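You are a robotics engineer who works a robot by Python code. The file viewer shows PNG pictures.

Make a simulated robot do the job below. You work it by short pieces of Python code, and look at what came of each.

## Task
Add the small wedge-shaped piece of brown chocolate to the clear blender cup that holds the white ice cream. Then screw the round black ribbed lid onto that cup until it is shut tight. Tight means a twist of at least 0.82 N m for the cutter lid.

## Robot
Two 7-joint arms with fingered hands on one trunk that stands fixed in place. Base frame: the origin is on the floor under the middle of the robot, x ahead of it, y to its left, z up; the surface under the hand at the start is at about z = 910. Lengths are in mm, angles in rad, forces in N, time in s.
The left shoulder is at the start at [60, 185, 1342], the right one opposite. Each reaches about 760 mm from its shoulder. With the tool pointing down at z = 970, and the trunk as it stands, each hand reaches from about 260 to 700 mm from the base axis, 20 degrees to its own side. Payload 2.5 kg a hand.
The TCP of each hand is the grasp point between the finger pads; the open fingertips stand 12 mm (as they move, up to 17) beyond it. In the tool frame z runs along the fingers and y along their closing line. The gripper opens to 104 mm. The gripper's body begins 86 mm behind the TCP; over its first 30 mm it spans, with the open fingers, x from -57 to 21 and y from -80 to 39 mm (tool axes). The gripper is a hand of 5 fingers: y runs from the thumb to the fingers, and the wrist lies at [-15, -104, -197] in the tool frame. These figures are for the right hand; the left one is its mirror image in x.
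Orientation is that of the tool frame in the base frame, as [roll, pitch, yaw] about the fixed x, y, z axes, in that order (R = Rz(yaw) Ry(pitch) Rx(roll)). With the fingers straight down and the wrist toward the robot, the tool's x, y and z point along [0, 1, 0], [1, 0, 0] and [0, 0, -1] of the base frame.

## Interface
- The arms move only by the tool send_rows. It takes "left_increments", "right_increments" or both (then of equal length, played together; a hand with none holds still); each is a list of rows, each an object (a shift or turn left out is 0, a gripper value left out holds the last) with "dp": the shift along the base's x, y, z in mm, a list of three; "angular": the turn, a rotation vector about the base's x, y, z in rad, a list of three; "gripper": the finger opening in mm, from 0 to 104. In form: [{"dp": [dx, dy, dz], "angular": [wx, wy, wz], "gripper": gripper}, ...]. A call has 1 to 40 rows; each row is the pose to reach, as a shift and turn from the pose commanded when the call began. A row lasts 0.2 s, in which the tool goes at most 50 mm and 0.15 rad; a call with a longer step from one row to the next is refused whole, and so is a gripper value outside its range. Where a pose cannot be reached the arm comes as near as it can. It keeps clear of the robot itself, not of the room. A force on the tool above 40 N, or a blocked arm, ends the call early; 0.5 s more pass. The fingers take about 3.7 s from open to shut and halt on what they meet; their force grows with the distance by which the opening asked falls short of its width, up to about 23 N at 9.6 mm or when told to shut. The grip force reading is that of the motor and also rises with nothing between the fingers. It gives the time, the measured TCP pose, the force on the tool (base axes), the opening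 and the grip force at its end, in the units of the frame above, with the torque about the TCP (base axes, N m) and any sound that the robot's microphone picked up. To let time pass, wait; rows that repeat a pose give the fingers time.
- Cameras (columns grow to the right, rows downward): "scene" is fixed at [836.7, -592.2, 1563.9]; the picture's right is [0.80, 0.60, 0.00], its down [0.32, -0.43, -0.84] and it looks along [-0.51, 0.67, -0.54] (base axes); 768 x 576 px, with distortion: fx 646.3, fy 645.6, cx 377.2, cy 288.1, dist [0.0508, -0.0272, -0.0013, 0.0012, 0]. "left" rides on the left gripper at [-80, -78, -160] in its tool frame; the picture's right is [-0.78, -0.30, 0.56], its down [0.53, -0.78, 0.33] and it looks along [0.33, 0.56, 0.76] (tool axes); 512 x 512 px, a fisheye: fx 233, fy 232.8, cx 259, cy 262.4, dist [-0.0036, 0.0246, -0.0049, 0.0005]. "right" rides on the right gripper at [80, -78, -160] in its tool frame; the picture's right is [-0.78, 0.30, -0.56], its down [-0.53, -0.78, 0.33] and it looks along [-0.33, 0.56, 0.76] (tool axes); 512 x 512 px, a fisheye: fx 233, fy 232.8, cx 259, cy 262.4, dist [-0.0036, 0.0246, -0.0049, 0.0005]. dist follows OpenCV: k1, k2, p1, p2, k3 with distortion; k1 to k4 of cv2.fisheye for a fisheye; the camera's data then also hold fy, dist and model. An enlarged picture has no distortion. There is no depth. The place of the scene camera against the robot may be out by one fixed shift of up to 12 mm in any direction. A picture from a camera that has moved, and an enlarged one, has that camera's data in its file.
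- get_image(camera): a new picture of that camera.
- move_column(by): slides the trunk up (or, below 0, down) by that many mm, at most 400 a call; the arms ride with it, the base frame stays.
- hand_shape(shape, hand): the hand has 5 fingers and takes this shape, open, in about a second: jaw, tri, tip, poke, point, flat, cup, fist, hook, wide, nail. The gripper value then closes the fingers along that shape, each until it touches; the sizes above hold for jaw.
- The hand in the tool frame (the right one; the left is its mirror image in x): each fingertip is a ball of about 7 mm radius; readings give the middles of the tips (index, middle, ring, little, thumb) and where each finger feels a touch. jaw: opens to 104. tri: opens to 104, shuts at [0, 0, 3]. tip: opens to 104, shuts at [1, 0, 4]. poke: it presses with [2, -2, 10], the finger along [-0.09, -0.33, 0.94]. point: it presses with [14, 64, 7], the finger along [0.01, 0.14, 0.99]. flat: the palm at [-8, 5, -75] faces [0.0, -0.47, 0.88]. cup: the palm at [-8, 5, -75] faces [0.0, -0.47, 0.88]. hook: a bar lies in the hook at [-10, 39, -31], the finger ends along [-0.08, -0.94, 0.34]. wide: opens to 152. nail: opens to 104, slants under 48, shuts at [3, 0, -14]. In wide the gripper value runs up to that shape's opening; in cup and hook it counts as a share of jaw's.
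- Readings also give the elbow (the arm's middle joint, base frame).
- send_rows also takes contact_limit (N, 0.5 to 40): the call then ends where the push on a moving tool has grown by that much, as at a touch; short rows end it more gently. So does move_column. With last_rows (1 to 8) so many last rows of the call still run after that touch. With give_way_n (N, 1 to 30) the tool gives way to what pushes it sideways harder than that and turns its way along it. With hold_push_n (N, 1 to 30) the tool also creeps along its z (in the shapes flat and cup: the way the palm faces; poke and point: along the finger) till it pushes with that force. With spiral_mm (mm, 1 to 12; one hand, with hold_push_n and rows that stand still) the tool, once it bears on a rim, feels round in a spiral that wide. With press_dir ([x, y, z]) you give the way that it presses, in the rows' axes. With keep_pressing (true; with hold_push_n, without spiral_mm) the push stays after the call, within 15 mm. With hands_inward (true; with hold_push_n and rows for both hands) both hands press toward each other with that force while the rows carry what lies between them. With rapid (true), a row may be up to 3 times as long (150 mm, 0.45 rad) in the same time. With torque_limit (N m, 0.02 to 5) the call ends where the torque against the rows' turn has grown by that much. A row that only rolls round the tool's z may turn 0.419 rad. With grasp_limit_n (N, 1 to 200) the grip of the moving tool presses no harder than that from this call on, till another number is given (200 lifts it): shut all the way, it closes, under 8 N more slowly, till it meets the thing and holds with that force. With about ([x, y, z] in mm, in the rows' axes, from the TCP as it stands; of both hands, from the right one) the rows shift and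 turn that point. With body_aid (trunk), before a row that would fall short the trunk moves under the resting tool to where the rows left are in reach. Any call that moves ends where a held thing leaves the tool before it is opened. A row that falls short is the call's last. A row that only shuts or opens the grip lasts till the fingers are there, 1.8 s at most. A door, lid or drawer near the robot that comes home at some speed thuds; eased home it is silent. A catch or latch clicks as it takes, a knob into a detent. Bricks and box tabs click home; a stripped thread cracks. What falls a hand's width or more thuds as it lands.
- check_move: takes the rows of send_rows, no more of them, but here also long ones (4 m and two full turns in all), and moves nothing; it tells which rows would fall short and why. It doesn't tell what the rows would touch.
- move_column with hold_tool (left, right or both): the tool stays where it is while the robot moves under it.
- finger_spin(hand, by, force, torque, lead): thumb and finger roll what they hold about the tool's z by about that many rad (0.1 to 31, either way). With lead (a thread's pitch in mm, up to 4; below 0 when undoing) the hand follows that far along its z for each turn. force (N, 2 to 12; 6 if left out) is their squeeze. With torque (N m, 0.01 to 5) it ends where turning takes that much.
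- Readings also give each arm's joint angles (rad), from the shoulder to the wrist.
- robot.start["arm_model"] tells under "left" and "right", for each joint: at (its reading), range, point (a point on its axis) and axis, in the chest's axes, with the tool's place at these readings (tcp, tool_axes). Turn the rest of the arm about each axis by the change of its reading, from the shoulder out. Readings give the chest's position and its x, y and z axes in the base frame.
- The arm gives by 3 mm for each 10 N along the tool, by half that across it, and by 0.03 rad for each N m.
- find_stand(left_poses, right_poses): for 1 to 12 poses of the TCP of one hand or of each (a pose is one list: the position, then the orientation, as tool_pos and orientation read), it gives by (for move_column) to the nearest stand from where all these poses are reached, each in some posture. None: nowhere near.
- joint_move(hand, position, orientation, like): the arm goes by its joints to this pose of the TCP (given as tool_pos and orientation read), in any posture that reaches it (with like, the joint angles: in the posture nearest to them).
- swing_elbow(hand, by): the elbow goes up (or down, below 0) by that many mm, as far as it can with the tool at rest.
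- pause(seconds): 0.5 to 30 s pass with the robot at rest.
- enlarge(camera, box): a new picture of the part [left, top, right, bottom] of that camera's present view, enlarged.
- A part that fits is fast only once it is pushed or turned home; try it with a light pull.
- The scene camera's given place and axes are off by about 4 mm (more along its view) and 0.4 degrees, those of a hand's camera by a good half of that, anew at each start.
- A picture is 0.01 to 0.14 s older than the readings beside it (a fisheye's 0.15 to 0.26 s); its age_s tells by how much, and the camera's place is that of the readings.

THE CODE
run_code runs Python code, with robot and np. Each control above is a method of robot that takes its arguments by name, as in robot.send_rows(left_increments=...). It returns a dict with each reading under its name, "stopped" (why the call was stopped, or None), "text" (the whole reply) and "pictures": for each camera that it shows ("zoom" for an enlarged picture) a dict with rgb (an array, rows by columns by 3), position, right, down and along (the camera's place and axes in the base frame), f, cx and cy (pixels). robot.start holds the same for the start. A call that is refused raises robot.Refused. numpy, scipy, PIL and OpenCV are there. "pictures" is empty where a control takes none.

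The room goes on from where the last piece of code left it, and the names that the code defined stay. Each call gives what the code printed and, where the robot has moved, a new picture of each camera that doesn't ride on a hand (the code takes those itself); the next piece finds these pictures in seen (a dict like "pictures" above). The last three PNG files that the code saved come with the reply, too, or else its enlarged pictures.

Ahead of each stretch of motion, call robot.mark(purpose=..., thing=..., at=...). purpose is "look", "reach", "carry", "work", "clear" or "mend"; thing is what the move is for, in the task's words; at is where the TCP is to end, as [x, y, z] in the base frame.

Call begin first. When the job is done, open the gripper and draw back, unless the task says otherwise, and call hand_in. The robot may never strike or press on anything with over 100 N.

Request:
begin()

```text
The code runs in /workdir/runs/start0.
clock: 0.0
left_tool_pos: [459.0, 126.7, 1359.4]
left_orientation: [-3.141, 0.0, 1.57]
left_contact_force: [-0.4, -0.6, 0.3]
left_ft_torque: [-0.02, 0.0, 0.02]
left_finger_gap: 103.6
left_grasp_force: 0.1
left_shape: jaw
left_fingertips: [[-5.7, 58.6, 2.7], [10.3, 58.9, 4.4], [28.1, 59.6, 0.5], [43.1, 56.9, -18.9], [0.2, -59.7, 2.4]]
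left_joint angles: [1.674, 0.59, -0.853, 1.772, 1.173, -2.011, 0.929]
left_elbow: [289.5, 322.0, 1381.4]
right_tool_pos: [401.0, -348.9, 1348.5]
right_orientation: [-3.141, 0.001, 1.571]
right_contact_force: [-0.7, 0.1, 0.6]
right_ft_torque: [0.01, -0.01, 0.03]
right_finger_gap: 103.9
right_grasp_force: 0.1
right_shape: jaw
right_fingertips: [[5.9, 58.7, 2.6], [-10.9, 58.6, 4.0], [-28.1, 58.8, 0.1], [-43.7, 56.8, -19.8], [0.0, -58.9, 1.2]]
right_joint angles: [1.267, 1.169, -0.298, 1.806, 1.316, -1.983, 0.365]
right_elbow: [171.7, -433.4, 1328.4]
trunk travel left (down, up): [-737.0, 203.0]
chest position: [-0.8, 0.9, 1341.7]
chest axes: [[1.0, -0.0002, 0.0], [0.0002, 1.0, 0.0], [0.0, 0.0, 1.0]]
at 0 s; pictures: scene
```

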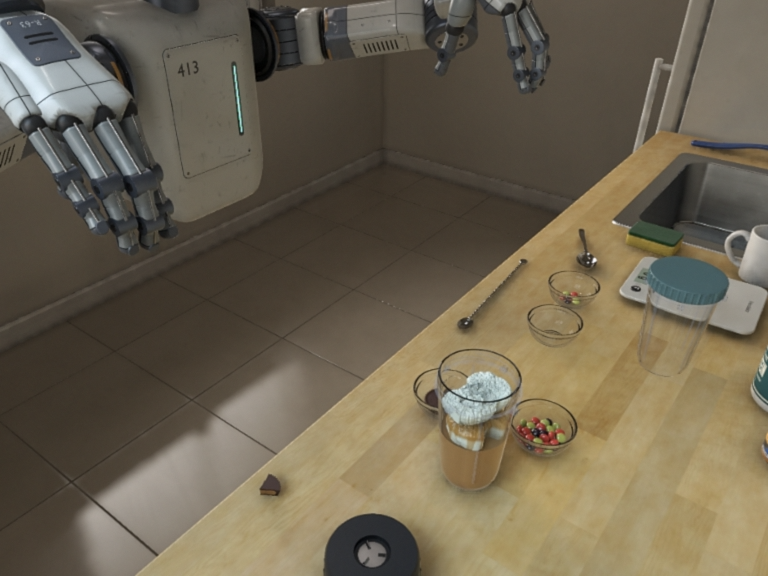

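```python
import numpy as np, cv2
from PIL import Image
print(robot.start.keys())
print(robot.start['arm_model'])
sc=robot.start['pictures']['scene']
print({k:v for k,v in sc.items() if k!='rgb'})
r=robot.get_image(camera='right'); l=robot.get_image(camera='left')
print(r['text'])
R0=r['pictures']['right']; L0=l['pictures']['left']
print({k:v for k,v in R0.items() if k!='rgb'})
Image.fromarray(R0['rgb']).resize((1024,1024),Image.LANCZOS).save('r.png')
Image.fromarray(L0['rgb']).resize((1024,1024),Image.LANCZOS).save('l.png')
z=robot.enlarge(camera='scene',box=[220,320,600,576])
Z0=z['pictures']['zoom']
Image.fromarray(Z0['rgb']).save('z.png')
print({k:v for k,v in Z0.items() if k!='rgb'},Z0['rgb'].shape)
```

```text
dict_keys(['stopped', 'text', 'clock', 'left_tool_pos', 'left_orientation', 'left_contact_force', 'left_ft_torque', 'left_finger_gap', 'left_grasp_force', 'left_shape', 'left_fingertips', 'left_joint angles', 'left_elbow', 'right_tool_pos', 'right_orientation', 'right_contact_force', 'right_ft_torque', 'right_finger_gap', 'right_grasp_force', 'right_shape', 'right_fingertips', 'right_joint angles', 'right_elbow', 'trunk travel left (down, up)', 'chest position', 'chest axes', 'pictures', 'arm_model'])
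{'left': {'at': [1.67447, 0.59044, -0.85329, 1.77168, 1.17286, -2.0101, 0.92817], 'range': [[-1.15192, 2.96706], [-0.40143, 2.56563], [-2.56563, 2.56563], [0.03491, 2.51327], [-2.86234, 2.86234], [-2.00713, 2.00713], [-3.00197, 3.00197]], 'point': [[60.0, 126.2, 0.0], [60.0, 185.0, 0.0], [126.9, 230.1, 7.0], [290.0, 322.8, 37.2], [322.4, 270.9, 97.1], [353.7, 142.8, 214.8], [386.8, 142.8, 170.9]], 'axis': [[0.0, -1.0, 0.0], [-0.1035, 0.0, 0.9946], [-0.8262, -0.5568, -0.086], [0.4421, -0.5461, -0.7115], [-0.1772, 0.7244, -0.6662], [-0.6392, -0.5994, -0.4818], [-0.6019, 0.0001, 0.7986]], 'slides': [False, False, False, False, False, False, False], 'tcp': [458.2, 127.8, 17.6], 'tool_axes': [[-0.0001, 1.0, -0.0001], [1.0, 0.0001, 0.0001], [0.0001, -0.0001, -1.0]]}, 'right': {'at': [1.26624, 1.17024, -0.29932, 1.80659, 1.31685, -1.982, 0.36477], 'range': [[-1.15192, 2.96706], [-0.40143, 2.56563], [-2.56563, 2.56563], [0.03491, 2.51327], [-2.86234, 2.86234], [-2.00713, 2.00713], [-3.00197, 3.00197]], 'point': [[60.0, -126.2, 0.0], [60.0, -185.0, 0.0], [90.1, -259.6, -9.5], [171.3, -431.3, -15.0], [218.0, -421.5, 56.1], [296.4, -363.7, 203.6], [329.5, -363.7, 159.7]], 'axis': [[0.0, -1.0, 0.0], [-0.2998, 0.0, -0.954], [0.372, -0.9208, -0.1169], [-0.751, -0.3726, 0.5451], [0.4435, 0.3269, 0.8345], [0.2848, -0.9343, 0.2146], [0.6017, -0.0001, -0.7987]], 'slides': [False, False, False, False, False, False, False], 'tcp': [400.9, -348.7, 6.4], 'tool_axes': [[0.0002, 1.0, 0.0001], [1.0, -0.0002, -0.0001], [-0.0001, 0.0001, -1.0]]}}
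{'position': array([ 836.7, -592.2, 1563.9]), 'right': array([0.7974, 0.6034, 0.    ]), 'down': array([ 0.3238, -0.4279, -0.8438]), 'along': array([-0.5092,  0.6729, -0.5366]), 'f': 646.3, 'cx': 377.2, 'cy': 288.1, 'fy': 645.6, 'dist': array([ 0.0508, -0.0272, -0.0013,  0.0012,  0.    ]), 'model': 'radial', 'age_s': 0.04}
taken
{'position': array([ 322.4, -267.8, 1507.7]), 'right': array([ 0.2961, -0.7759,  0.5571]), 'down': array([-0.7768, -0.535 , -0.3321]), 'along': array([ 0.5557, -0.3345, -0.7612]), 'f': 233.0, 'cx': 259.0, 'cy': 262.4, 'fy': 232.8, 'dist': array([-0.0036,  0.0246, -0.0049,  0.0005]), 'model': 'fisheye', 'age_s': 0.16}
{'position': array([ 836.7, -592.2, 1563.9]), 'right': array([0.7974, 0.6034, 0.    ]), 'down': array([ 0.3238, -0.4279, -0.8438]), 'along': array([-0.5092,  0.6729, -0.5366]), 'f': 1312.6, 'cx': 318.5, 'cy': -15.8, 'age_s': 0.04} (576, 768, 3)
at 0 s; pictures: r.png, l.png, z.png
```

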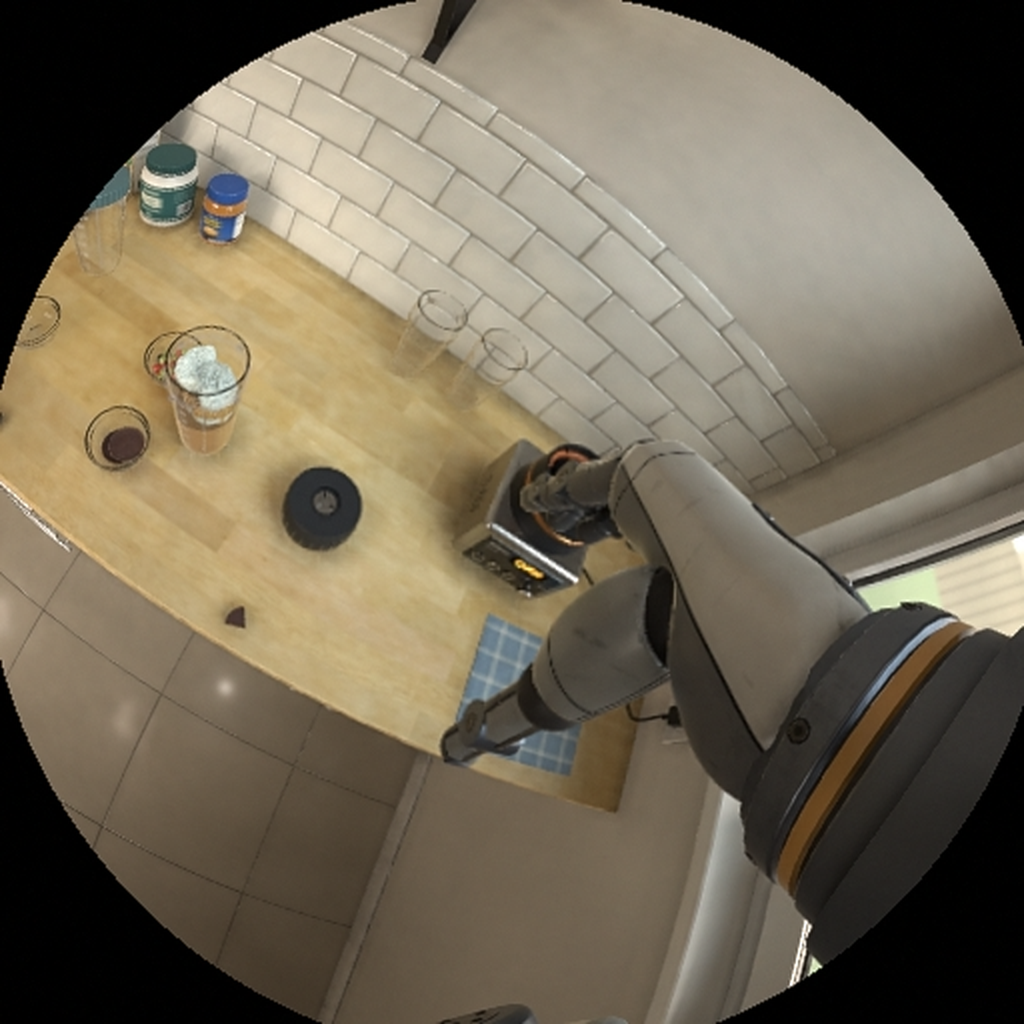

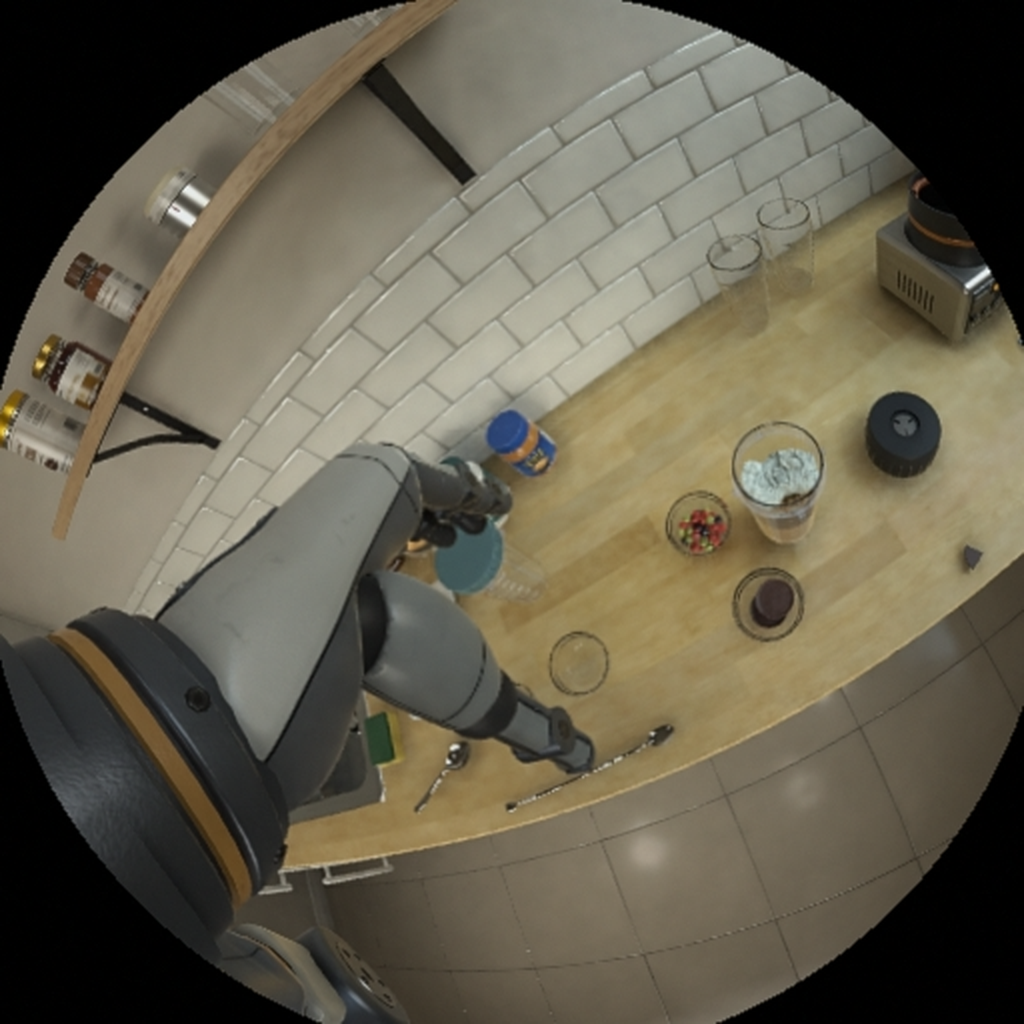

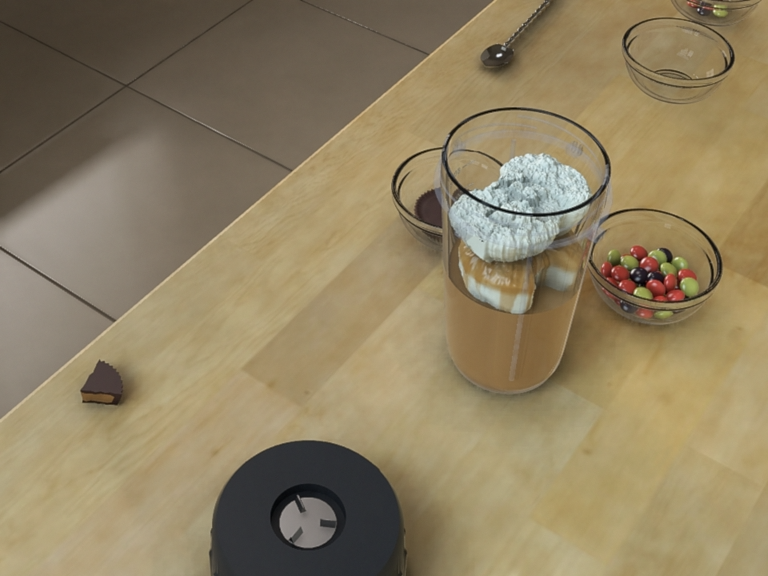

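```python
def zoom(cam,box,name=None):
    z=robot.enlarge(camera=cam,box=box)['pictures']['zoom']
    if name: Image.fromarray(z['rgb']).save(name)
    print(name,z['rgb'].shape,{k:v for k,v in z.items() if k!='rgb'})
    return z
Zc=zoom('scene',[230,455,310,515],'a.png')
Zcup=zoom('scene',[370,335,590,500],'b.png')
Zlid=zoom('scene',[310,486,430,576],'c.png')
```

```text
a.png (576, 768, 3) {'position': array([ 836.7, -592.2, 1563.9]), 'right': array([0.7974, 0.6034, 0.    ]), 'down': array([ 0.3238, -0.4279, -0.8438]), 'along': array([-0.5092,  0.6729, -0.5366]), 'f': 6227.0, 'cx': 1412.7, 'cy': -1603.2, 'age_s': 0.04}
b.png (576, 768, 3) {'position': array([ 836.7, -592.2, 1563.9]), 'right': array([0.7974, 0.6034, 0.    ]), 'down': array([ 0.3238, -0.4279, -0.8438]), 'along': array([-0.5092,  0.6729, -0.5366]), 'f': 2262.8, 'cx': 26.5, 'cy': -163.9, 'age_s': 0.04}
c.png (576, 768, 3) {'position': array([ 836.7, -592.2, 1563.9]), 'right': array([0.7974, 0.6034, 0.    ]), 'down': array([ 0.3238, -0.4279, -0.8438]), 'along': array([-0.5092,  0.6729, -0.5366]), 'f': 4152.8, 'cx': 430.5, 'cy': -1265.5, 'age_s': 0.04}
at 0 s; pictures: a.png, b.png, c.png
```

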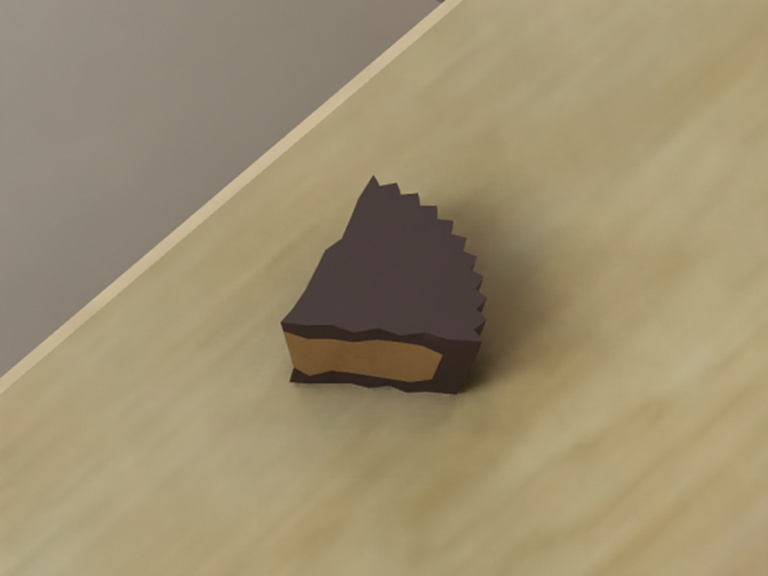

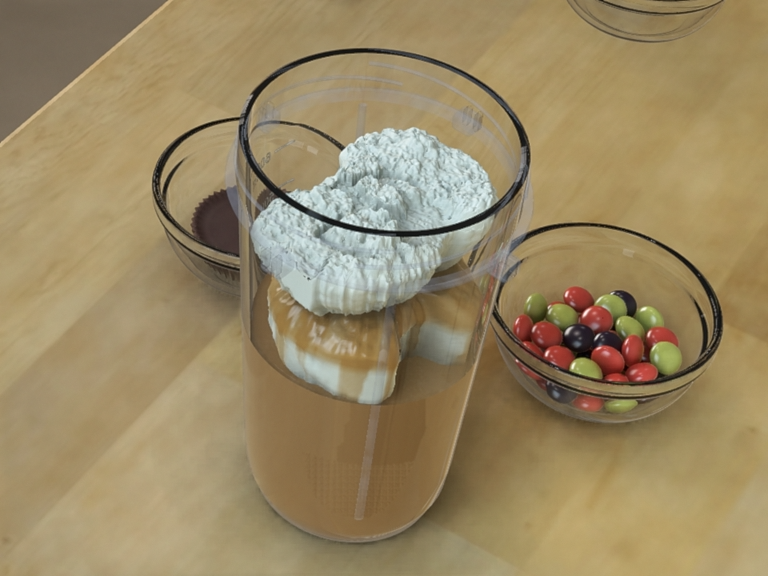

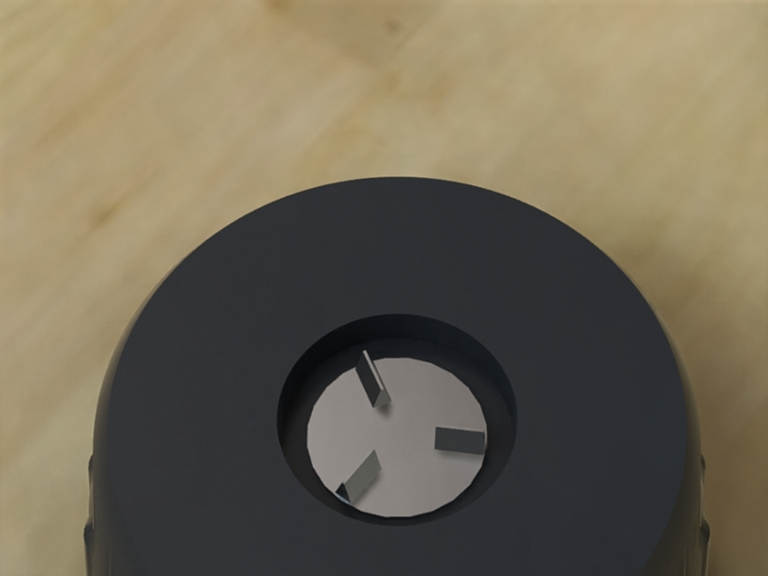

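```python
Rc=zoom('right',[93,283,143,333],'a.png')
Rcup=zoom('right',[58,150,148,240],'b.png')
Rlid=zoom('right',[126,219,196,289],'c.png')
```

```text
a.png (512, 512, 3) {'position': array([ 322.4, -267.8, 1507.7]), 'right': array([ 0.2961, -0.7759,  0.5571]), 'down': array([-0.7768, -0.535 , -0.3321]), 'along': array([ 0.5557, -0.3345, -0.7612]), 'f': 1473.8, 'cx': 1314.9, 'cy': -95.3, 'age_s': 0.16}
b.png (512, 512, 3) {'position': array([ 322.4, -267.8, 1507.7]), 'right': array([ 0.2961, -0.7759,  0.5571]), 'down': array([-0.7768, -0.535 , -0.3321]), 'along': array([ 0.5557, -0.3345, -0.7612]), 'f': 667.6, 'cx': 857.3, 'cy': 530.6, 'age_s': 0.16}
c.png (512, 512, 3) {'position': array([ 322.4, -267.8, 1507.7]), 'right': array([ 0.2961, -0.7759,  0.5571]), 'down': array([-0.7768, -0.535 , -0.3321]), 'along': array([ 0.5557, -0.3345, -0.7612]), 'f': 1374.3, 'cx': 893.0, 'cy': 313.0, 'age_s': 0.16}
at 0 s; pictures: a.png, b.png, c.png
```

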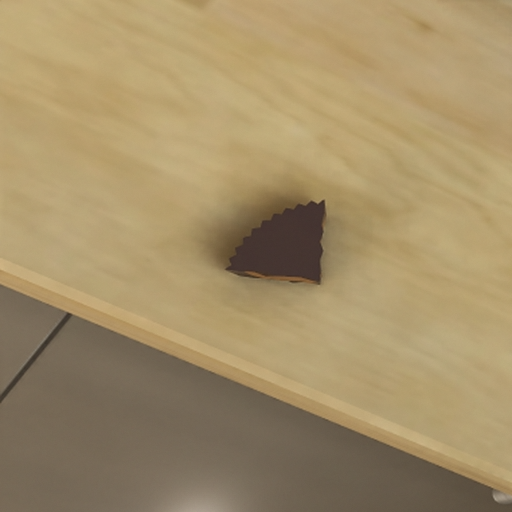

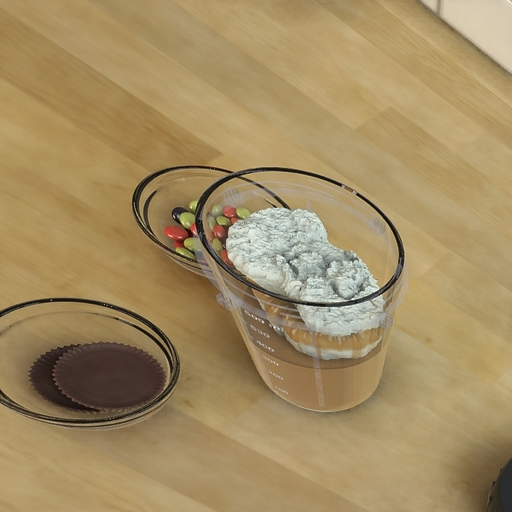

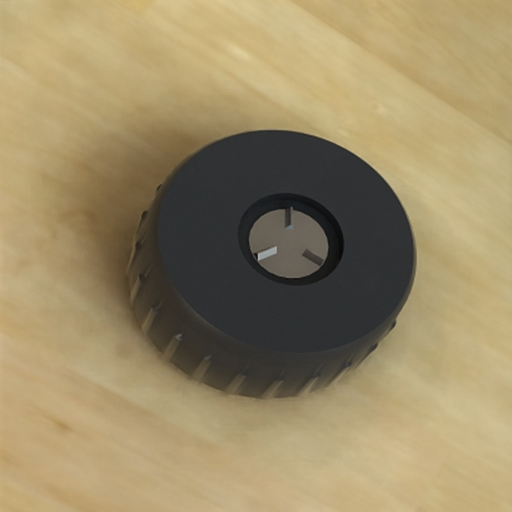

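```python
Lc=zoom('left',[466,258,506,298],'a.png')
Lcup=zoom('left',[345,197,435,287],'b.png')
Llid=zoom('left',[416,182,486,252],'c.png')
```

```text
a.png (512, 512, 3) {'position': array([ 379.5,   47. , 1519.5]), 'right': array([-0.2977, -0.7764, -0.5555]), 'down': array([-0.7764,  0.5355, -0.3324]), 'along': array([ 0.5555,  0.3324, -0.7622]), 'f': 991.4, 'cx': -1198.8, 'cy': 147.6, 'age_s': 0.211}
b.png (512, 512, 3) {'position': array([ 379.5,   47. , 1519.5]), 'right': array([-0.2977, -0.7764, -0.5555]), 'down': array([-0.7764,  0.5355, -0.3324]), 'along': array([ 0.5555,  0.3324, -0.7622]), 'f': 885.4, 'cx': -343.6, 'cy': 356.8, 'age_s': 0.211}
c.png (512, 512, 3) {'position': array([ 379.5,   47. , 1519.5]), 'right': array([-0.2977, -0.7764, -0.5555]), 'down': array([-0.7764,  0.5355, -0.3324]), 'along': array([ 0.5555,  0.3324, -0.7622]), 'f': 707.4, 'cx': -563.2, 'cy': 465.0, 'age_s': 0.211}
at 0 s; pictures: a.png, b.png, c.png
```

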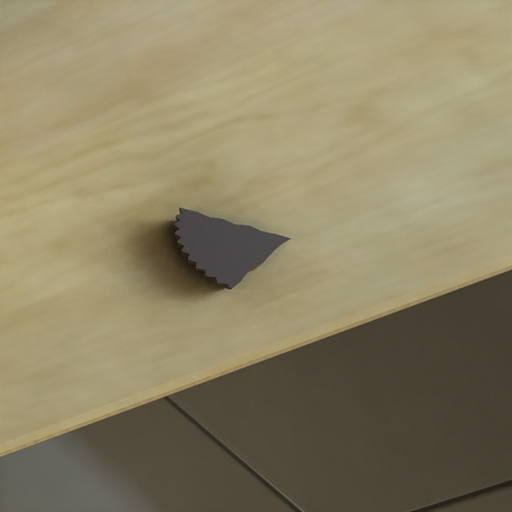

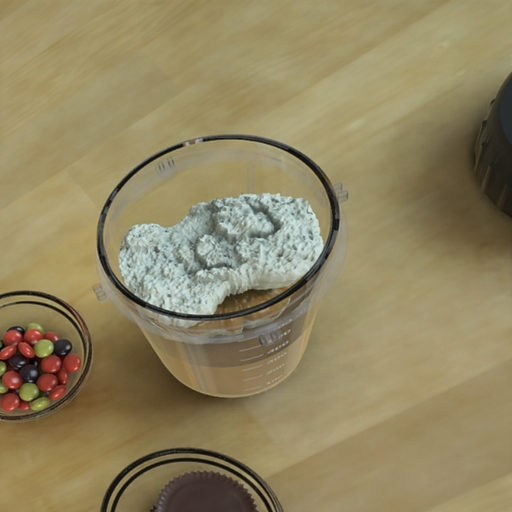

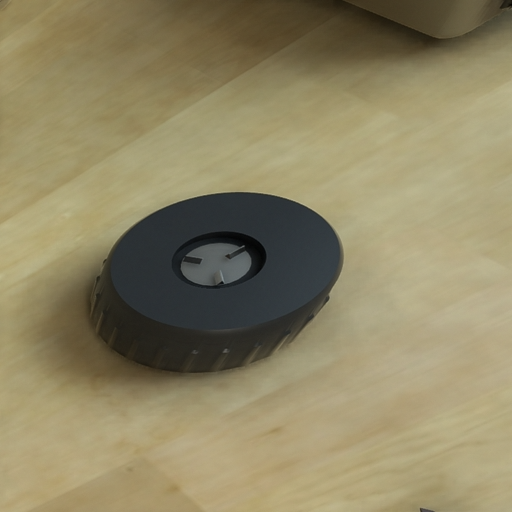

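```python
from scipy.optimize import least_squares
from scipy.spatial.transform import Rotation as Rot
np.set_printoptions(precision=3,suppress=True,linewidth=150)
def axes(p):
    M=np.stack([p['right'],p['down'],p['along']],1).astype(float)
    return M
def ray(p,u,v):
    K=np.array([[p['f'],0,p['cx']],[0,p.get('fy',p['f']),p['cy']],[0,0,1.]])
    pt=np.array([[[u,v]]],float)
    if p.get('model')=='fisheye': x,y=cv2.fisheye.undistortPoints(pt,K,np.array(p['dist'],float))[0,0]
    elif p.get('model')=='radial': x,y=cv2.undistortPoints(pt,K,np.array(p['dist'],float))[0,0]
    else: x,y=(u-p['cx'])/p['f'],(v-p['cy'])/p['f']
    d=axes(p)@np.array([x,y,1]); return np.array(p['position'],float),d/np.linalg.norm(d)
def proj(p,P):
    P=np.atleast_2d(P).astype(float); c=np.linalg.solve(axes(p),(P-p['position']).T).T
    K=np.array([[p['f'],0,p['cx']],[0,p.get('fy',p['f']),p['cy']],[0,0,1.]])
    if p.get('model')=='fisheye': return cv2.fisheye.projectPoints(c[None].copy(),np.zeros(3),np.zeros(3),K,np.array(p['dist'],float))[0][0]
    if p.get('model')=='radial': return cv2.projectPoints(c.copy(),np.zeros(3),np.zeros(3),K,np.array(p['dist'],float))[0][:,0]
    return np.stack([p['cx']+p['f']*c[:,0]/c[:,2],p['cy']+p['f']*c[:,1]/c[:,2]],1)
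def onz(p,u,v,z):
    o,d=ray(p,u,v); return o+d*(z-o[2])/d[2]
def tri(obs):
    A=np.zeros((3,3));b=np.zeros(3);rs=[]
    for p,u,v in obs:
        o,d=ray(p,u,v);M=np.eye(3)-np.outer(d,d);A+=M;b+=M@o;rs.append((o,M))
    X=np.linalg.solve(A,b);return X,[round(float(np.linalg.norm(M@(X-o))),1) for o,M in rs]
for n,o in dict(apex=[(Zc,281,322),(Rc,320,281),(Lc,290,239)],A=[(Zc,480,342),(Rc,325,200),(Lc,180,208)],B=[(Zc,374,176),(Rc,226,269),(Lc,231,288)],
   lidhub=[(Zlid,397,437),(Rlid,288.5,243),(Llid,216,263.5)],lidtop=[(Zlid,397,419),(Rlid,291.5,239),(Llid,219,260)]).items():
    print(n,tri(o),tri(o[1:]))
def circ(c,r,n=360):
    t=np.linspace(0,2*np.pi,n,endpoint=False);return np.stack([c[0]+r*np.cos(t),c[1]+r*np.sin(t),np.full(n,c[2])],1)
def fitcirc(obs,x0):
    def res(x):
        out=[]
        for p,pts in obs:
            for u,v in pts:
                q=onz(p,u,v,x[2]);out.append(np.hypot(q[0]-x[0],q[1]-x[1])-x[3])
        return out
    s=least_squares(res,x0);return s.x,np.abs(s.fun).max()
rim=[(Zcup,[(370,50),(243,135),(526,155),(400,234),(300,208),(490,209),(290,68),(470,79)]),
     (Rcup,[(265,169),(198,220),(402,255),(325,305),(240,278),(380,211),(222,180),(385,288)]),
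     (Lcup,[(230,137),(100,235),(336,215),(200,318),(130,175),(310,163),(120,287),(300,282)])]
print('rim',fitcirc(rim,[500,-100,1060,45]),fitcirc(rim[1:],[500,-100,1060,45]))
lt=[(Zlid,[(397,177),(107,430),(686,430),(200,247),(600,250),(140,550),(652,560)]),
    (Rlid,[(275,130),(159,228),(414,255),(305,351),(200,153),(370,166),(200,315),(385,320)]),
    (Llid,[(240,192),(110,272),(341,250),(205,329),(150,214),(310,209)])]
print('lid top',fitcirc(lt,[500,-250,950,45]),fitcirc(lt[1:],[500,-250,950,45]))
```

```text
apex (array([ 394.06 , -243.211,  922.401]), [3.8, 3.8, 2.4]) (array([ 395.507, -242.033,  921.108]), [2.5, 2.5])
A (array([ 416.652, -229.852,  922.332]), [3.8, 3.7, 2.3]) (array([ 418.112, -228.585,  921.355]), [2.4, 2.4])
B (array([ 386.397, -218.878,  922.753]), [3.7, 3.6, 2.2]) (array([ 387.777, -217.63 ,  921.771]), [2.3, 2.3])
lidhub (array([ 576.683, -250.824,  958.841]), [4.3, 3.8, 1.7]) (array([ 577.396, -248.656,  960.846]), [1.9, 1.9])
lidtop (array([ 576.473, -250.878,  963.402]), [4.1, 3.9, 1.8]) (array([ 577.107, -248.792,  965.393]), [2.2, 2.2])
rim (array([ 583.065,  -51.868, 1074.461,   47.063]), np.float64(5.483248078668652)) (array([ 583.611,  -50.476, 1076.597,   47.036]), np.float64(1.7315870740704469))
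lid top (array([ 576.82 , -250.751,  964.006,   47.578]), np.float64(4.397926476009431)) (array([ 578.882, -249.014,  963.719,   47.648]), np.float64(2.195237785855248))
at 0 s; pictures: none, as the robot has not moved
```

```python
ZL=zoom('scene',[410,0,570,120],'a.png')
ZR=zoom('scene',[0,60,280,270],'b.png')
def Rof(o): return Rot.from_euler('xyz',o).as_matrix()
S=robot.start
def draw(p,pts,name,col=(255,0,0),r=3,lines=()):
    im=np.ascontiguousarray(p['rgb']).copy()
    if len(pts):
        for u,v in proj(p,pts):
            if abs(u)<1e4 and abs(v)<1e4: cv2.circle(im,(int(round(u)),int(round(v))),r,col,1)
    for L in lines:
        q=proj(p,L); cv2.polylines(im,[np.round(q*16).astype(np.int32)],True,(0,255,0),1,cv2.LINE_AA,4)
    Image.fromarray(im).save(name)
def tips(S,h): return np.array(S[h+'_tool_pos'])+np.array(S[h+'_fingertips'])@Rof(S[h+'_orientation']).T
draw(ZL,tips(S,'left'),'a.png'); draw(ZR,tips(S,'right'),'b.png')
print('candy bowl',fitcirc([(Zcup,[(585,225),(718,325),(610,388),(530,236),(680,260),(520,352)]),(Rcup,[(190,168),(135,203),(165,252)]),(Lcup,[(20,292),(90,355),(40,412)])],[600,50,950,45]))
print('pb bowl',fitcirc([(Zcup,[(235,120),(154,185),(180,140),(310,130),(190,245)]),(Rcup,[(60,299),(178,367),(100,422),(130,315),(20,408)]),(Lcup,[(185,449),(120,475),(260,480)])],[500,20,950,45]))
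print('cup base',fitcirc([(Zcup,[(345,542),(290,524),(400,531)]),(Rcup,[(325,411),(285,400),(360,404)]),(Lcup,[(230,397),(190,387),(275,385)])],[583,-51,912,33]))
for uv in [(0,389),(460,0)]: print(onz(Zc,*uv,910))
for n,uv in dict(bowl3=(555,335),bowl4=(573,303),cup2=(665,360),spoon=(465,325)).items(): print(n,onz(sc,*uv,912))
print('blender',onz(R0,455/2,545/2,1000),onz(R0,520/2,440/2,1040), tri([(R0,456/2,543/2),(L0,957/2,340/2)]))
```

```text
a.png (576, 768, 3) {'position': array([ 836.7, -592.2, 1563.9]), 'right': array([0.797, 0.603, 0.   ]), 'down': array([ 0.324, -0.428, -0.844]), 'along': array([-0.509,  0.673, -0.537]), 'f': 3126.2, 'cx': -156.3, 'cy': 1381.2, 'age_s': 0.04}
b.png (576, 768, 3) {'position': array([ 836.7, -592.2, 1563.9]), 'right': array([0.797, 0.603, 0.   ]), 'down': array([ 0.324, -0.428, -0.844]), 'along': array([-0.509,  0.673, -0.537]), 'f': 1782.3, 'cx': 1031.1, 'cy': 624.5, 'age_s': 0.04}
candy bowl (array([631.735,  51.083, 946.664,  43.531]), np.float64(6.228137151831426))
pb bowl (array([493.112,  28.974, 946.598,  44.396]), np.float64(4.926425152766107))
cup base (array([582.761, -50.074, 909.889,  32.596]), np.float64(4.889043889734076))
[ 361.198 -268.629  910.   ]
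[ 361.499 -184.152  910.   ]
bowl3 [545.052 288.086 912.   ]
bowl4 [530.188 398.223 912.   ]
cup2 [710.356 330.468 912.   ]
spoon [410.263 221.923 912.   ]
blender [ 609.456 -418.199 1000.   ] [ 791.744 -428.251 1040.   ] (array([ 640.326, -433.961,  939.375]), [6.3, 6.3])
at 0 s; pictures: a.png, b.png
```

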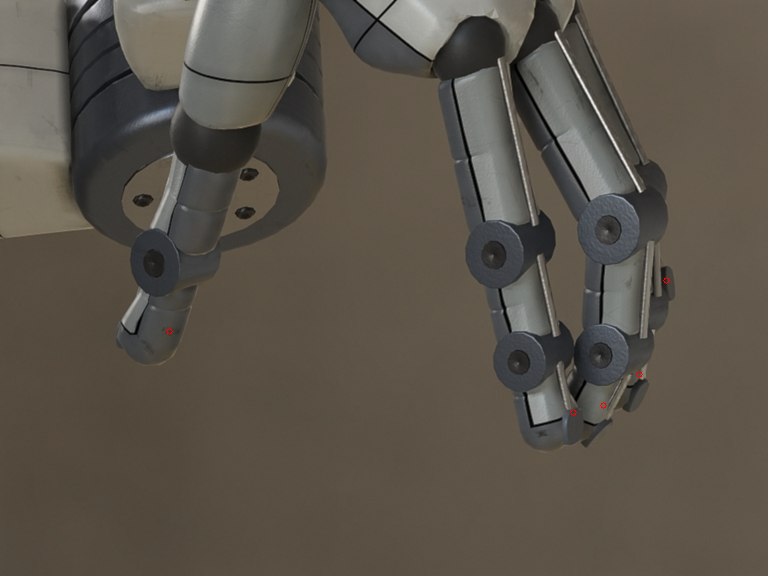

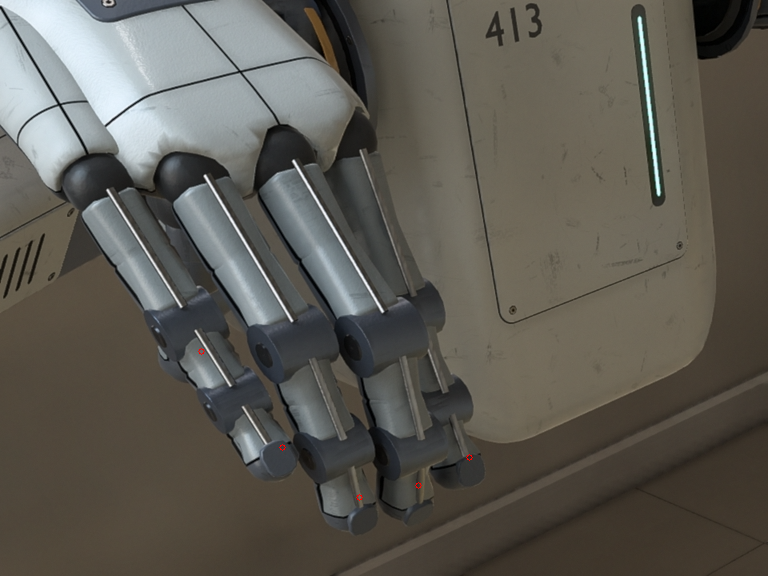

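```python
Zcup2=zoom('scene',[410,340,550,445],'a.png')
Rcup2=zoom('right',[76,158,132,214],'b.png')
Lcup2=zoom('left',[361,206,417,262],'c.png')
def ortho(p,z,c,half=60,s=4,off=(0,0,0)):
    g=(np.arange(2*half*s)+.5)/s-half
    X,Y=np.meshgrid(c[0]-g,c[1]-g,indexing='ij')
    P=np.stack([X.ravel(),Y.ravel(),np.full(X.size,z)],1)+np.array(off)
    q=proj(p,P).astype(np.float32).reshape(X.shape+(2,))
    return cv2.remap(p['rgb'],q[...,0],q[...,1],cv2.INTER_LINEAR)
rows=[]
for z in (1076,1050,1035):
    rows.append(np.hstack([ortho(p,z,(583.5,-50.5),60,3,o) for p,o in ((Zcup2,(-4,-3.5,0)),(Rcup2,(1.5,0.5,0)),(Lcup2,(-1,-1,0)))]))
Image.fromarray(np.vstack(rows)).save('d.png')
def Rdown(phi): return Rot.from_euler('z',np.radians(phi)).as_matrix()@np.array([[0,1,0],[1,0,0],[0,0,-1.]])
def eul(R): return Rot.from_matrix(R).as_euler('xyz').tolist()
for phi in (110,100,90,80,70,-30,-40,-50,-60,-70):
    r=robot.find_stand(right_poses=[[583,-51,1090]+eul(Rdown(phi))]); print(phi,r['text'])
```

```text
a.png (576, 768, 3) {'position': array([ 836.7, -592.2, 1563.9]), 'right': array([0.797, 0.603, 0.   ]), 'down': array([ 0.324, -0.428, -0.844]), 'along': array([-0.509,  0.673, -0.537]), 'f': 3546.8, 'cx': -177.9, 'cy': -284.3, 'age_s': 0.04}
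b.png (512, 512, 3) {'position': array([ 322.4, -267.8, 1507.7]), 'right': array([ 0.296, -0.776,  0.557]), 'down': array([-0.777, -0.535, -0.332]), 'along': array([ 0.556, -0.335, -0.761]), 'f': 1094.6, 'cx': 1185.5, 'cy': 722.6, 'age_s': 0.16}
c.png (512, 512, 3) {'position': array([ 379.5,   47. , 1519.5]), 'right': array([-0.298, -0.776, -0.555]), 'down': array([-0.776,  0.535, -0.332]), 'along': array([ 0.555,  0.332, -0.762]), 'f': 1448.8, 'cx': -677.8, 'cy': 469.4, 'age_s': 0.211}
110 by: None
100 by: None
90 by: None
80 by: None
70 by: -100.0
-30 by: 0.0
-40 by: 0.0
-50 by: 0.0
-60 by: None
-70 by: None
at 0 s; pictures: scene, b.png, c.png, d.png
```

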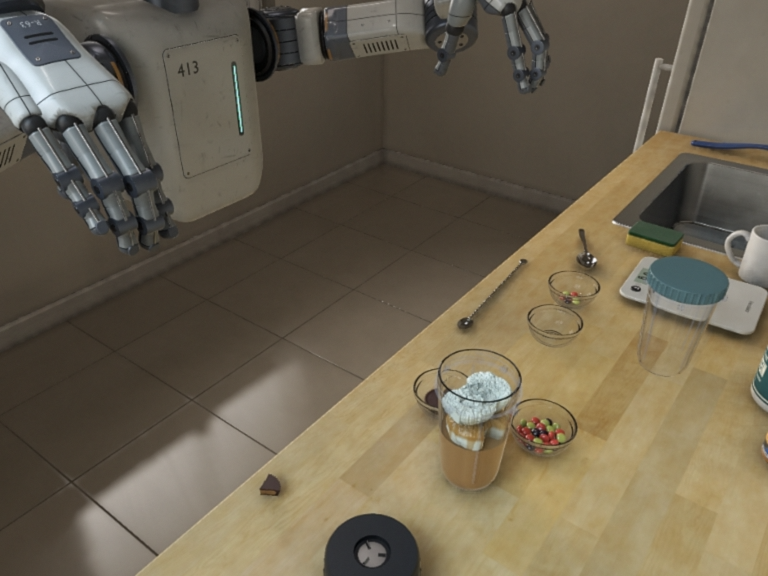

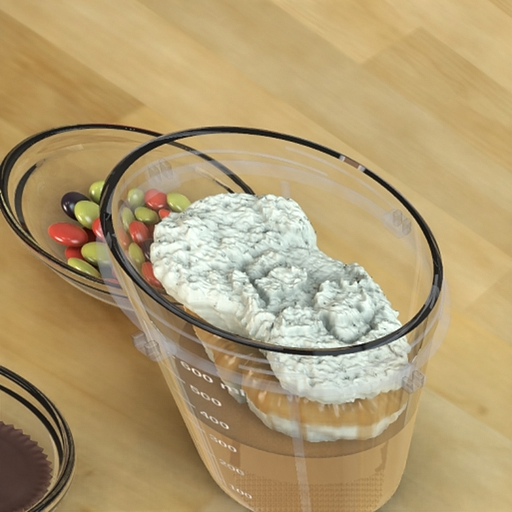

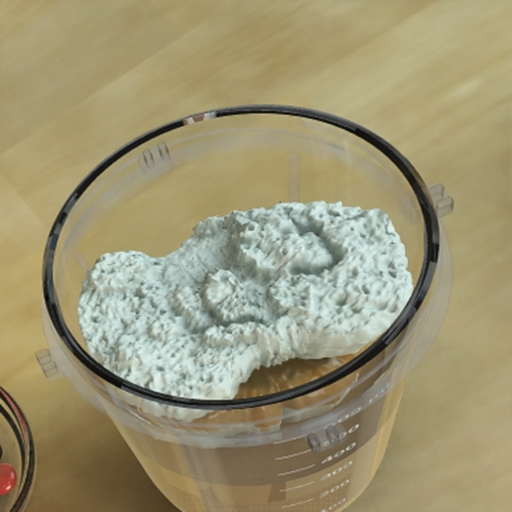

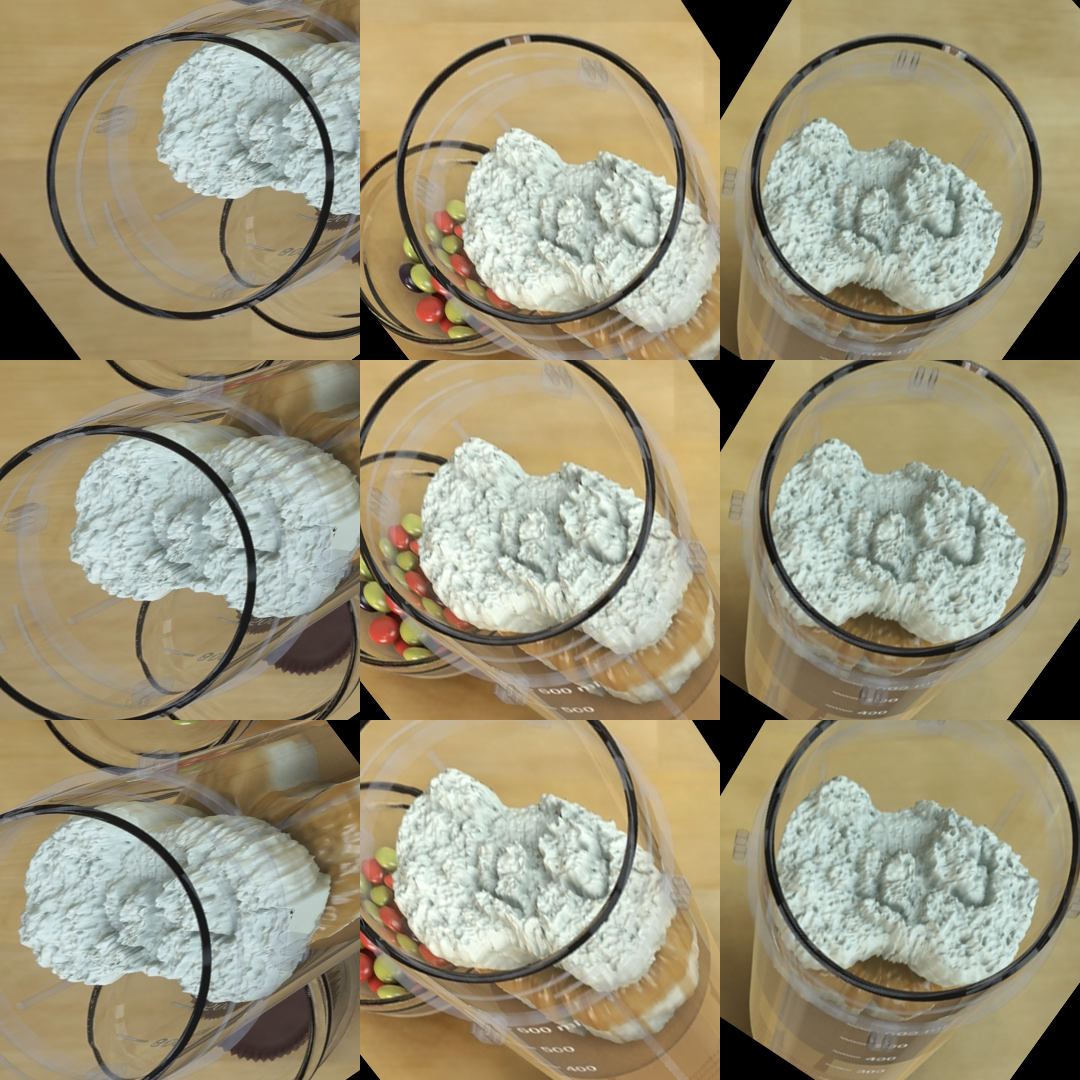

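```python
from scipy.interpolate import BSpline
ST=robot.start
CMD={h:[np.array(ST[h+'_tool_pos'],float),Rdown(0),104.] for h in ('left','right')}
def upd(r):
    global ST
    ST=r;return r
def sync(h):
    CMD[h][0]=np.array(ST[h+'_tool_pos'],float);CMD[h][1]=Rof(ST[h+'_orientation'])
def bez(P,s):
    P=[np.array(p,float) for p in P]
    while len(P)>1: P=[(1-s)*a+s*b for a,b in zip(P[:-1],P[1:])]
    return P[0]
def path(h,ctrl,R=None,g=None,n=10,rs=(0,1),gs=(0,1)):
    p0,R0_,g0=CMD[h];R=R0_ if R is None else R
    w=Rot.from_matrix(R@R0_.T).as_rotvec();rows=[]
    ease=lambda t:(lambda u:0.5-0.5*np.cos(np.pi*u))(np.clip(t,0,1))
    for i in range(1,n+1):
        t=i/n
        row={'dp':(bez([p0]+list(ctrl),ease(t))-p0).tolist(),'angular':(w*ease((t-rs[0])/(rs[1]-rs[0]))).tolist()}
        if g is not None: row['gripper']=float(g0+(g-g0)*np.clip((t-gs[0])/(gs[1]-gs[0]),0,1))
        rows.append(row)
    return rows,[np.array(ctrl[-1],float),R,g0 if g is None else g]
def steps(rows):
    d=np.diff(np.vstack([[0,0,0]]+[r.get('dp',[0,0,0]) for r in rows]),axis=0);a=np.diff(np.vstack([[0,0,0]]+[r.get('angular',[0,0,0]) for r in rows]),axis=0)
    return np.linalg.norm(d,axis=1).max(),np.linalg.norm(a,axis=1).max()
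def go(right=None,left=None,**kw):
    a={}
    if right: a['right_increments']=right[0]
    if left: a['left_increments']=left[0]
    r=upd(robot.send_rows(**a,**kw))
    for h,x in (('right',right),('left',left)):
        if x:
            CMD[h]=list(x[1])
            if r['stopped']: sync(h)
    return r
W=np.array([403.,-229.,918.])
pl=path('right',[[403,-235,1200],[403,-229,975]],Rdown(25),46,n=14,rs=(0,.9),gs=(0,.9))
print(steps(pl[0]),robot.check_move(right_increments=pl[0])['text'])
robot.mark(purpose='reach',thing='wedge-shaped piece of brown chocolate',at=W.tolist())
r=upd(robot.hand_shape(shape='tip',hand='right'));print(r['text'])
r=go(right=pl);print(r['text'])
R1=robot.get_image(camera='right')['pictures']['right']
Image.fromarray(R1['rgb']).resize((1024,1024),Image.LANCZOS).save('r.png')
print(proj(R1,W))
```

```text
(np.float64(44.16595178957682), np.float64(0.054187732797282784)) every row is in reach
right fingertips at the last pose, as now bent (base frame): [[453.0, -199.0, 971.0], [461.0, -214.0, 970.0], [468.0, -229.0, 974.0], [473.0, -244.0, 993.0], [349.0, -254.0, 972.0]]
clock: 0.9
left_tool_pos: [459.0, 126.8, 1359.4]
left_orientation: [-3.141, 0.0, 1.57]
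left_contact_force: [0.1, -0.4, -0.4]
left_ft_torque: [0.0, 0.02, 0.0]
left_finger_gap: 103.6
left_grasp_force: 0.1
left_shape: jaw
left_fingertips: [[-5.7, 58.6, 2.7], [10.3, 58.9, 4.4], [28.1, 59.6, 0.5], [43.1, 56.9, -18.9], [0.2, -59.7, 2.4]]
left_joint angles: [1.674, 0.59, -0.853, 1.772, 1.173, -2.011, 0.929]
left_elbow: [289.5, 322.0, 1381.4]
right_tool_pos: [401.0, -348.8, 1348.5]
right_orientation: [-3.141, 0.001, 1.571]
right_contact_force: [0.1, 0.3, -0.7]
right_ft_torque: [0.01, 0.04, 0.0]
right_finger_gap: 102.9
right_grasp_force: 0.0
right_shape: tip
right_fingertips: [[0.7, 58.6, 2.9], [-8.8, -3.7, -42.3], [-24.9, -7.3, -52.1], [-36.6, -7.5, -55.5], [0.0, -58.9, 1.2]]
right_joint angles: [1.267, 1.169, -0.298, 1.806, 1.316, -1.983, 0.365]
right_elbow: [171.7, -433.4, 1328.4]
trunk travel left (down, up): [-737.0, 203.0]
chest position: [-0.8, 0.9, 1341.7]
chest axes: [[1.0, 0.0, 0.0], [0.0, 1.0, 0.0], [0.0, 0.0, 1.0]]
clock: 4.2
left_tool_pos: [459.0, 126.7, 1359.4]
left_orientation: [-3.141, 0.0, 1.57]
left_contact_force: [-0.4, -0.4, -0.7]
left_ft_torque: [-0.01, 0.01, 0.01]
left_finger_gap: 103.6
left_grasp_force: 0.0
left_shape: jaw
left_fingertips: [[-5.7, 58.6, 2.7], [10.3, 58.9, 4.4], [28.1, 59.6, 0.5], [43.1, 56.9, -18.9], [0.2, -59.7, 2.4]]
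left_joint angles: [1.674, 0.592, -0.853, 1.773, 1.173, -2.009, 0.929]
left_elbow: [289.5, 322.0, 1381.4]
right_tool_pos: [403.5, -230.8, 973.2]
right_orientation: [-3.138, 0.002, 2.008]
right_contact_force: [0.6, -0.3, 0.4]
right_ft_torque: [-0.02, 0.01, -0.01]
right_finger_gap: 45.7
right_grasp_force: 0.0
right_shape: tip
right_fingertips: [[-0.2, 29.5, 3.9], [-8.8, -4.3, -46.5], [-24.9, -7.8, -54.8], [-36.1, -7.5, -61.7], [-0.4, -30.1, 3.6]]
right_joint angles: [0.377, 1.218, -0.857, 1.981, 0.841, -0.698, 0.382]
right_elbow: [110.6, -433.5, 1249.8]
right joints allow a turn about the tool's z of: [1.571, -3.316]
trunk travel left (down, up): [-737.0, 203.0]
chest position: [-0.8, 0.9, 1342.2]
chest axes: [[1.0, 0.0, 0.0], [0.0, 1.0, 0.0], [0.0, 0.0, 1.0]]
[[224.733 313.165]]
at 4 s; pictures: scene, r.png
```

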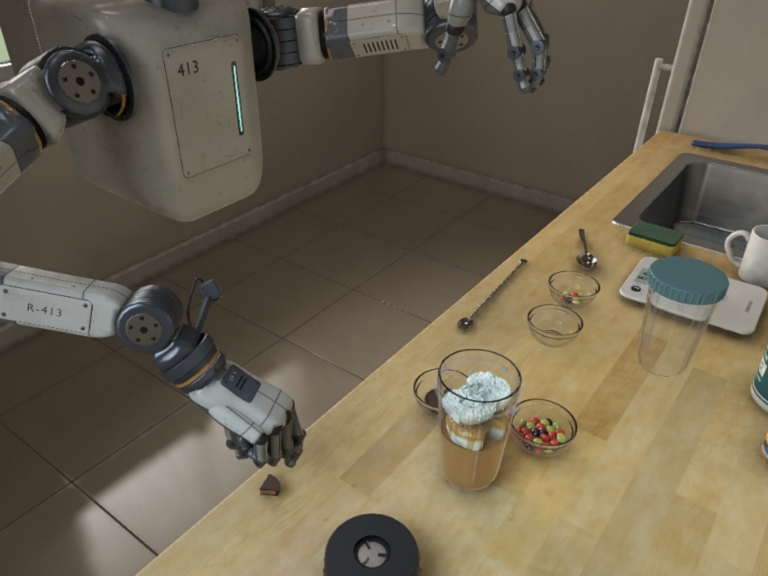

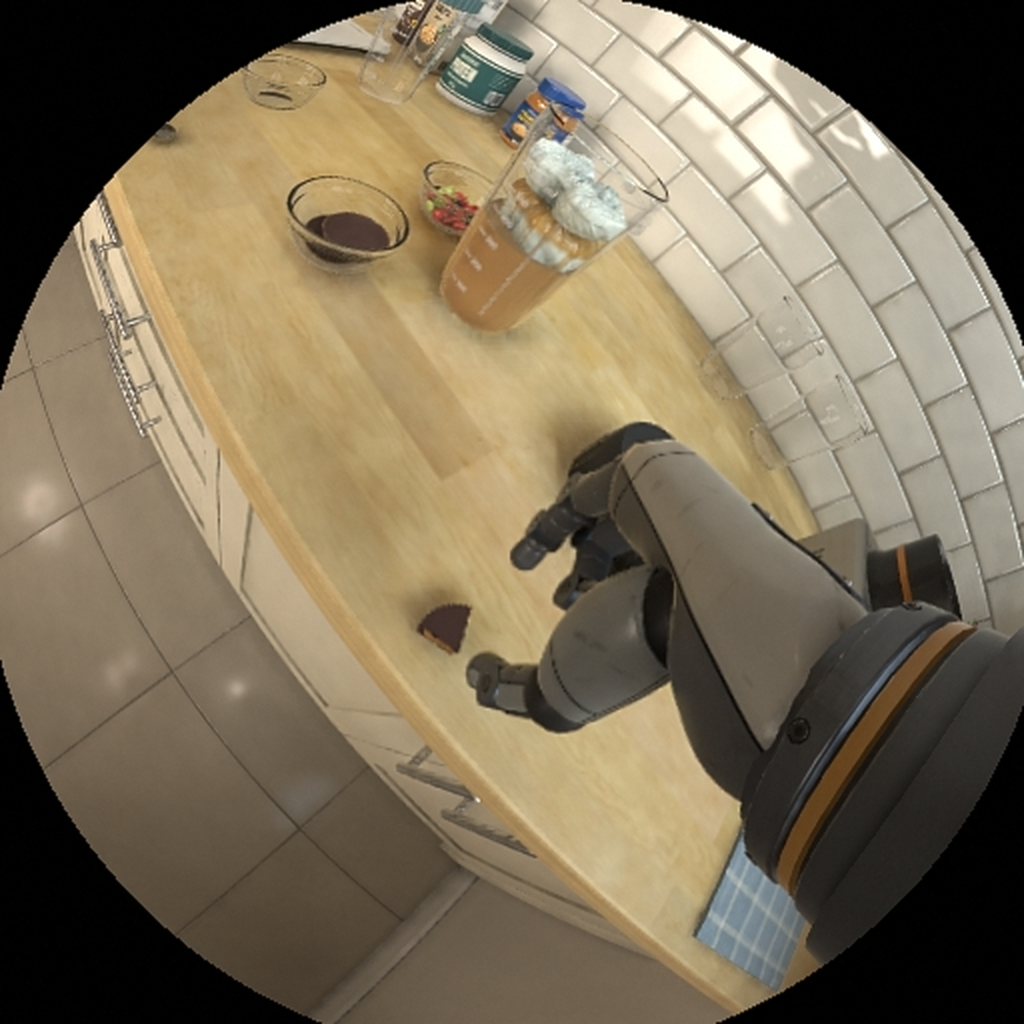

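```python
S1=ST
R1c=zoom('right',[198,289,248,339],'a.png')
R1f=zoom('right',[195,255,305,365],'b.png')
draw(R1f,tips(ST,'right'),'b.png',col=(0,255,0),r=5)
R1cup=zoom('right',[210,42,340,172],'c.png')
```

```text
a.png (512, 512, 3) {'position': array([ 298.3, -191.2, 1133.4]), 'right': array([ 0.599, -0.577,  0.556]), 'down': array([-0.477, -0.814, -0.332]), 'along': array([ 0.644, -0.067, -0.762]), 'f': 1910.0, 'cx': 567.2, 'cy': -188.3, 'age_s': 0.18}
b.png (512, 512, 3) {'position': array([ 298.3, -191.2, 1133.4]), 'right': array([ 0.599, -0.577,  0.556]), 'down': array([-0.477, -0.814, -0.332]), 'along': array([ 0.644, -0.067, -0.762]), 'f': 989.3, 'cx': 299.1, 'cy': 32.3, 'age_s': 0.18}
c.png (512, 512, 3) {'position': array([ 298.3, -191.2, 1133.4]), 'right': array([ 0.599, -0.577,  0.556]), 'down': array([-0.477, -0.814, -0.332]), 'along': array([ 0.644, -0.067, -0.762]), 'f': 497.8, 'cx': 201.0, 'cy': 715.8, 'age_s': 0.18}
at 4 s; pictures: a.png, b.png, c.png
```

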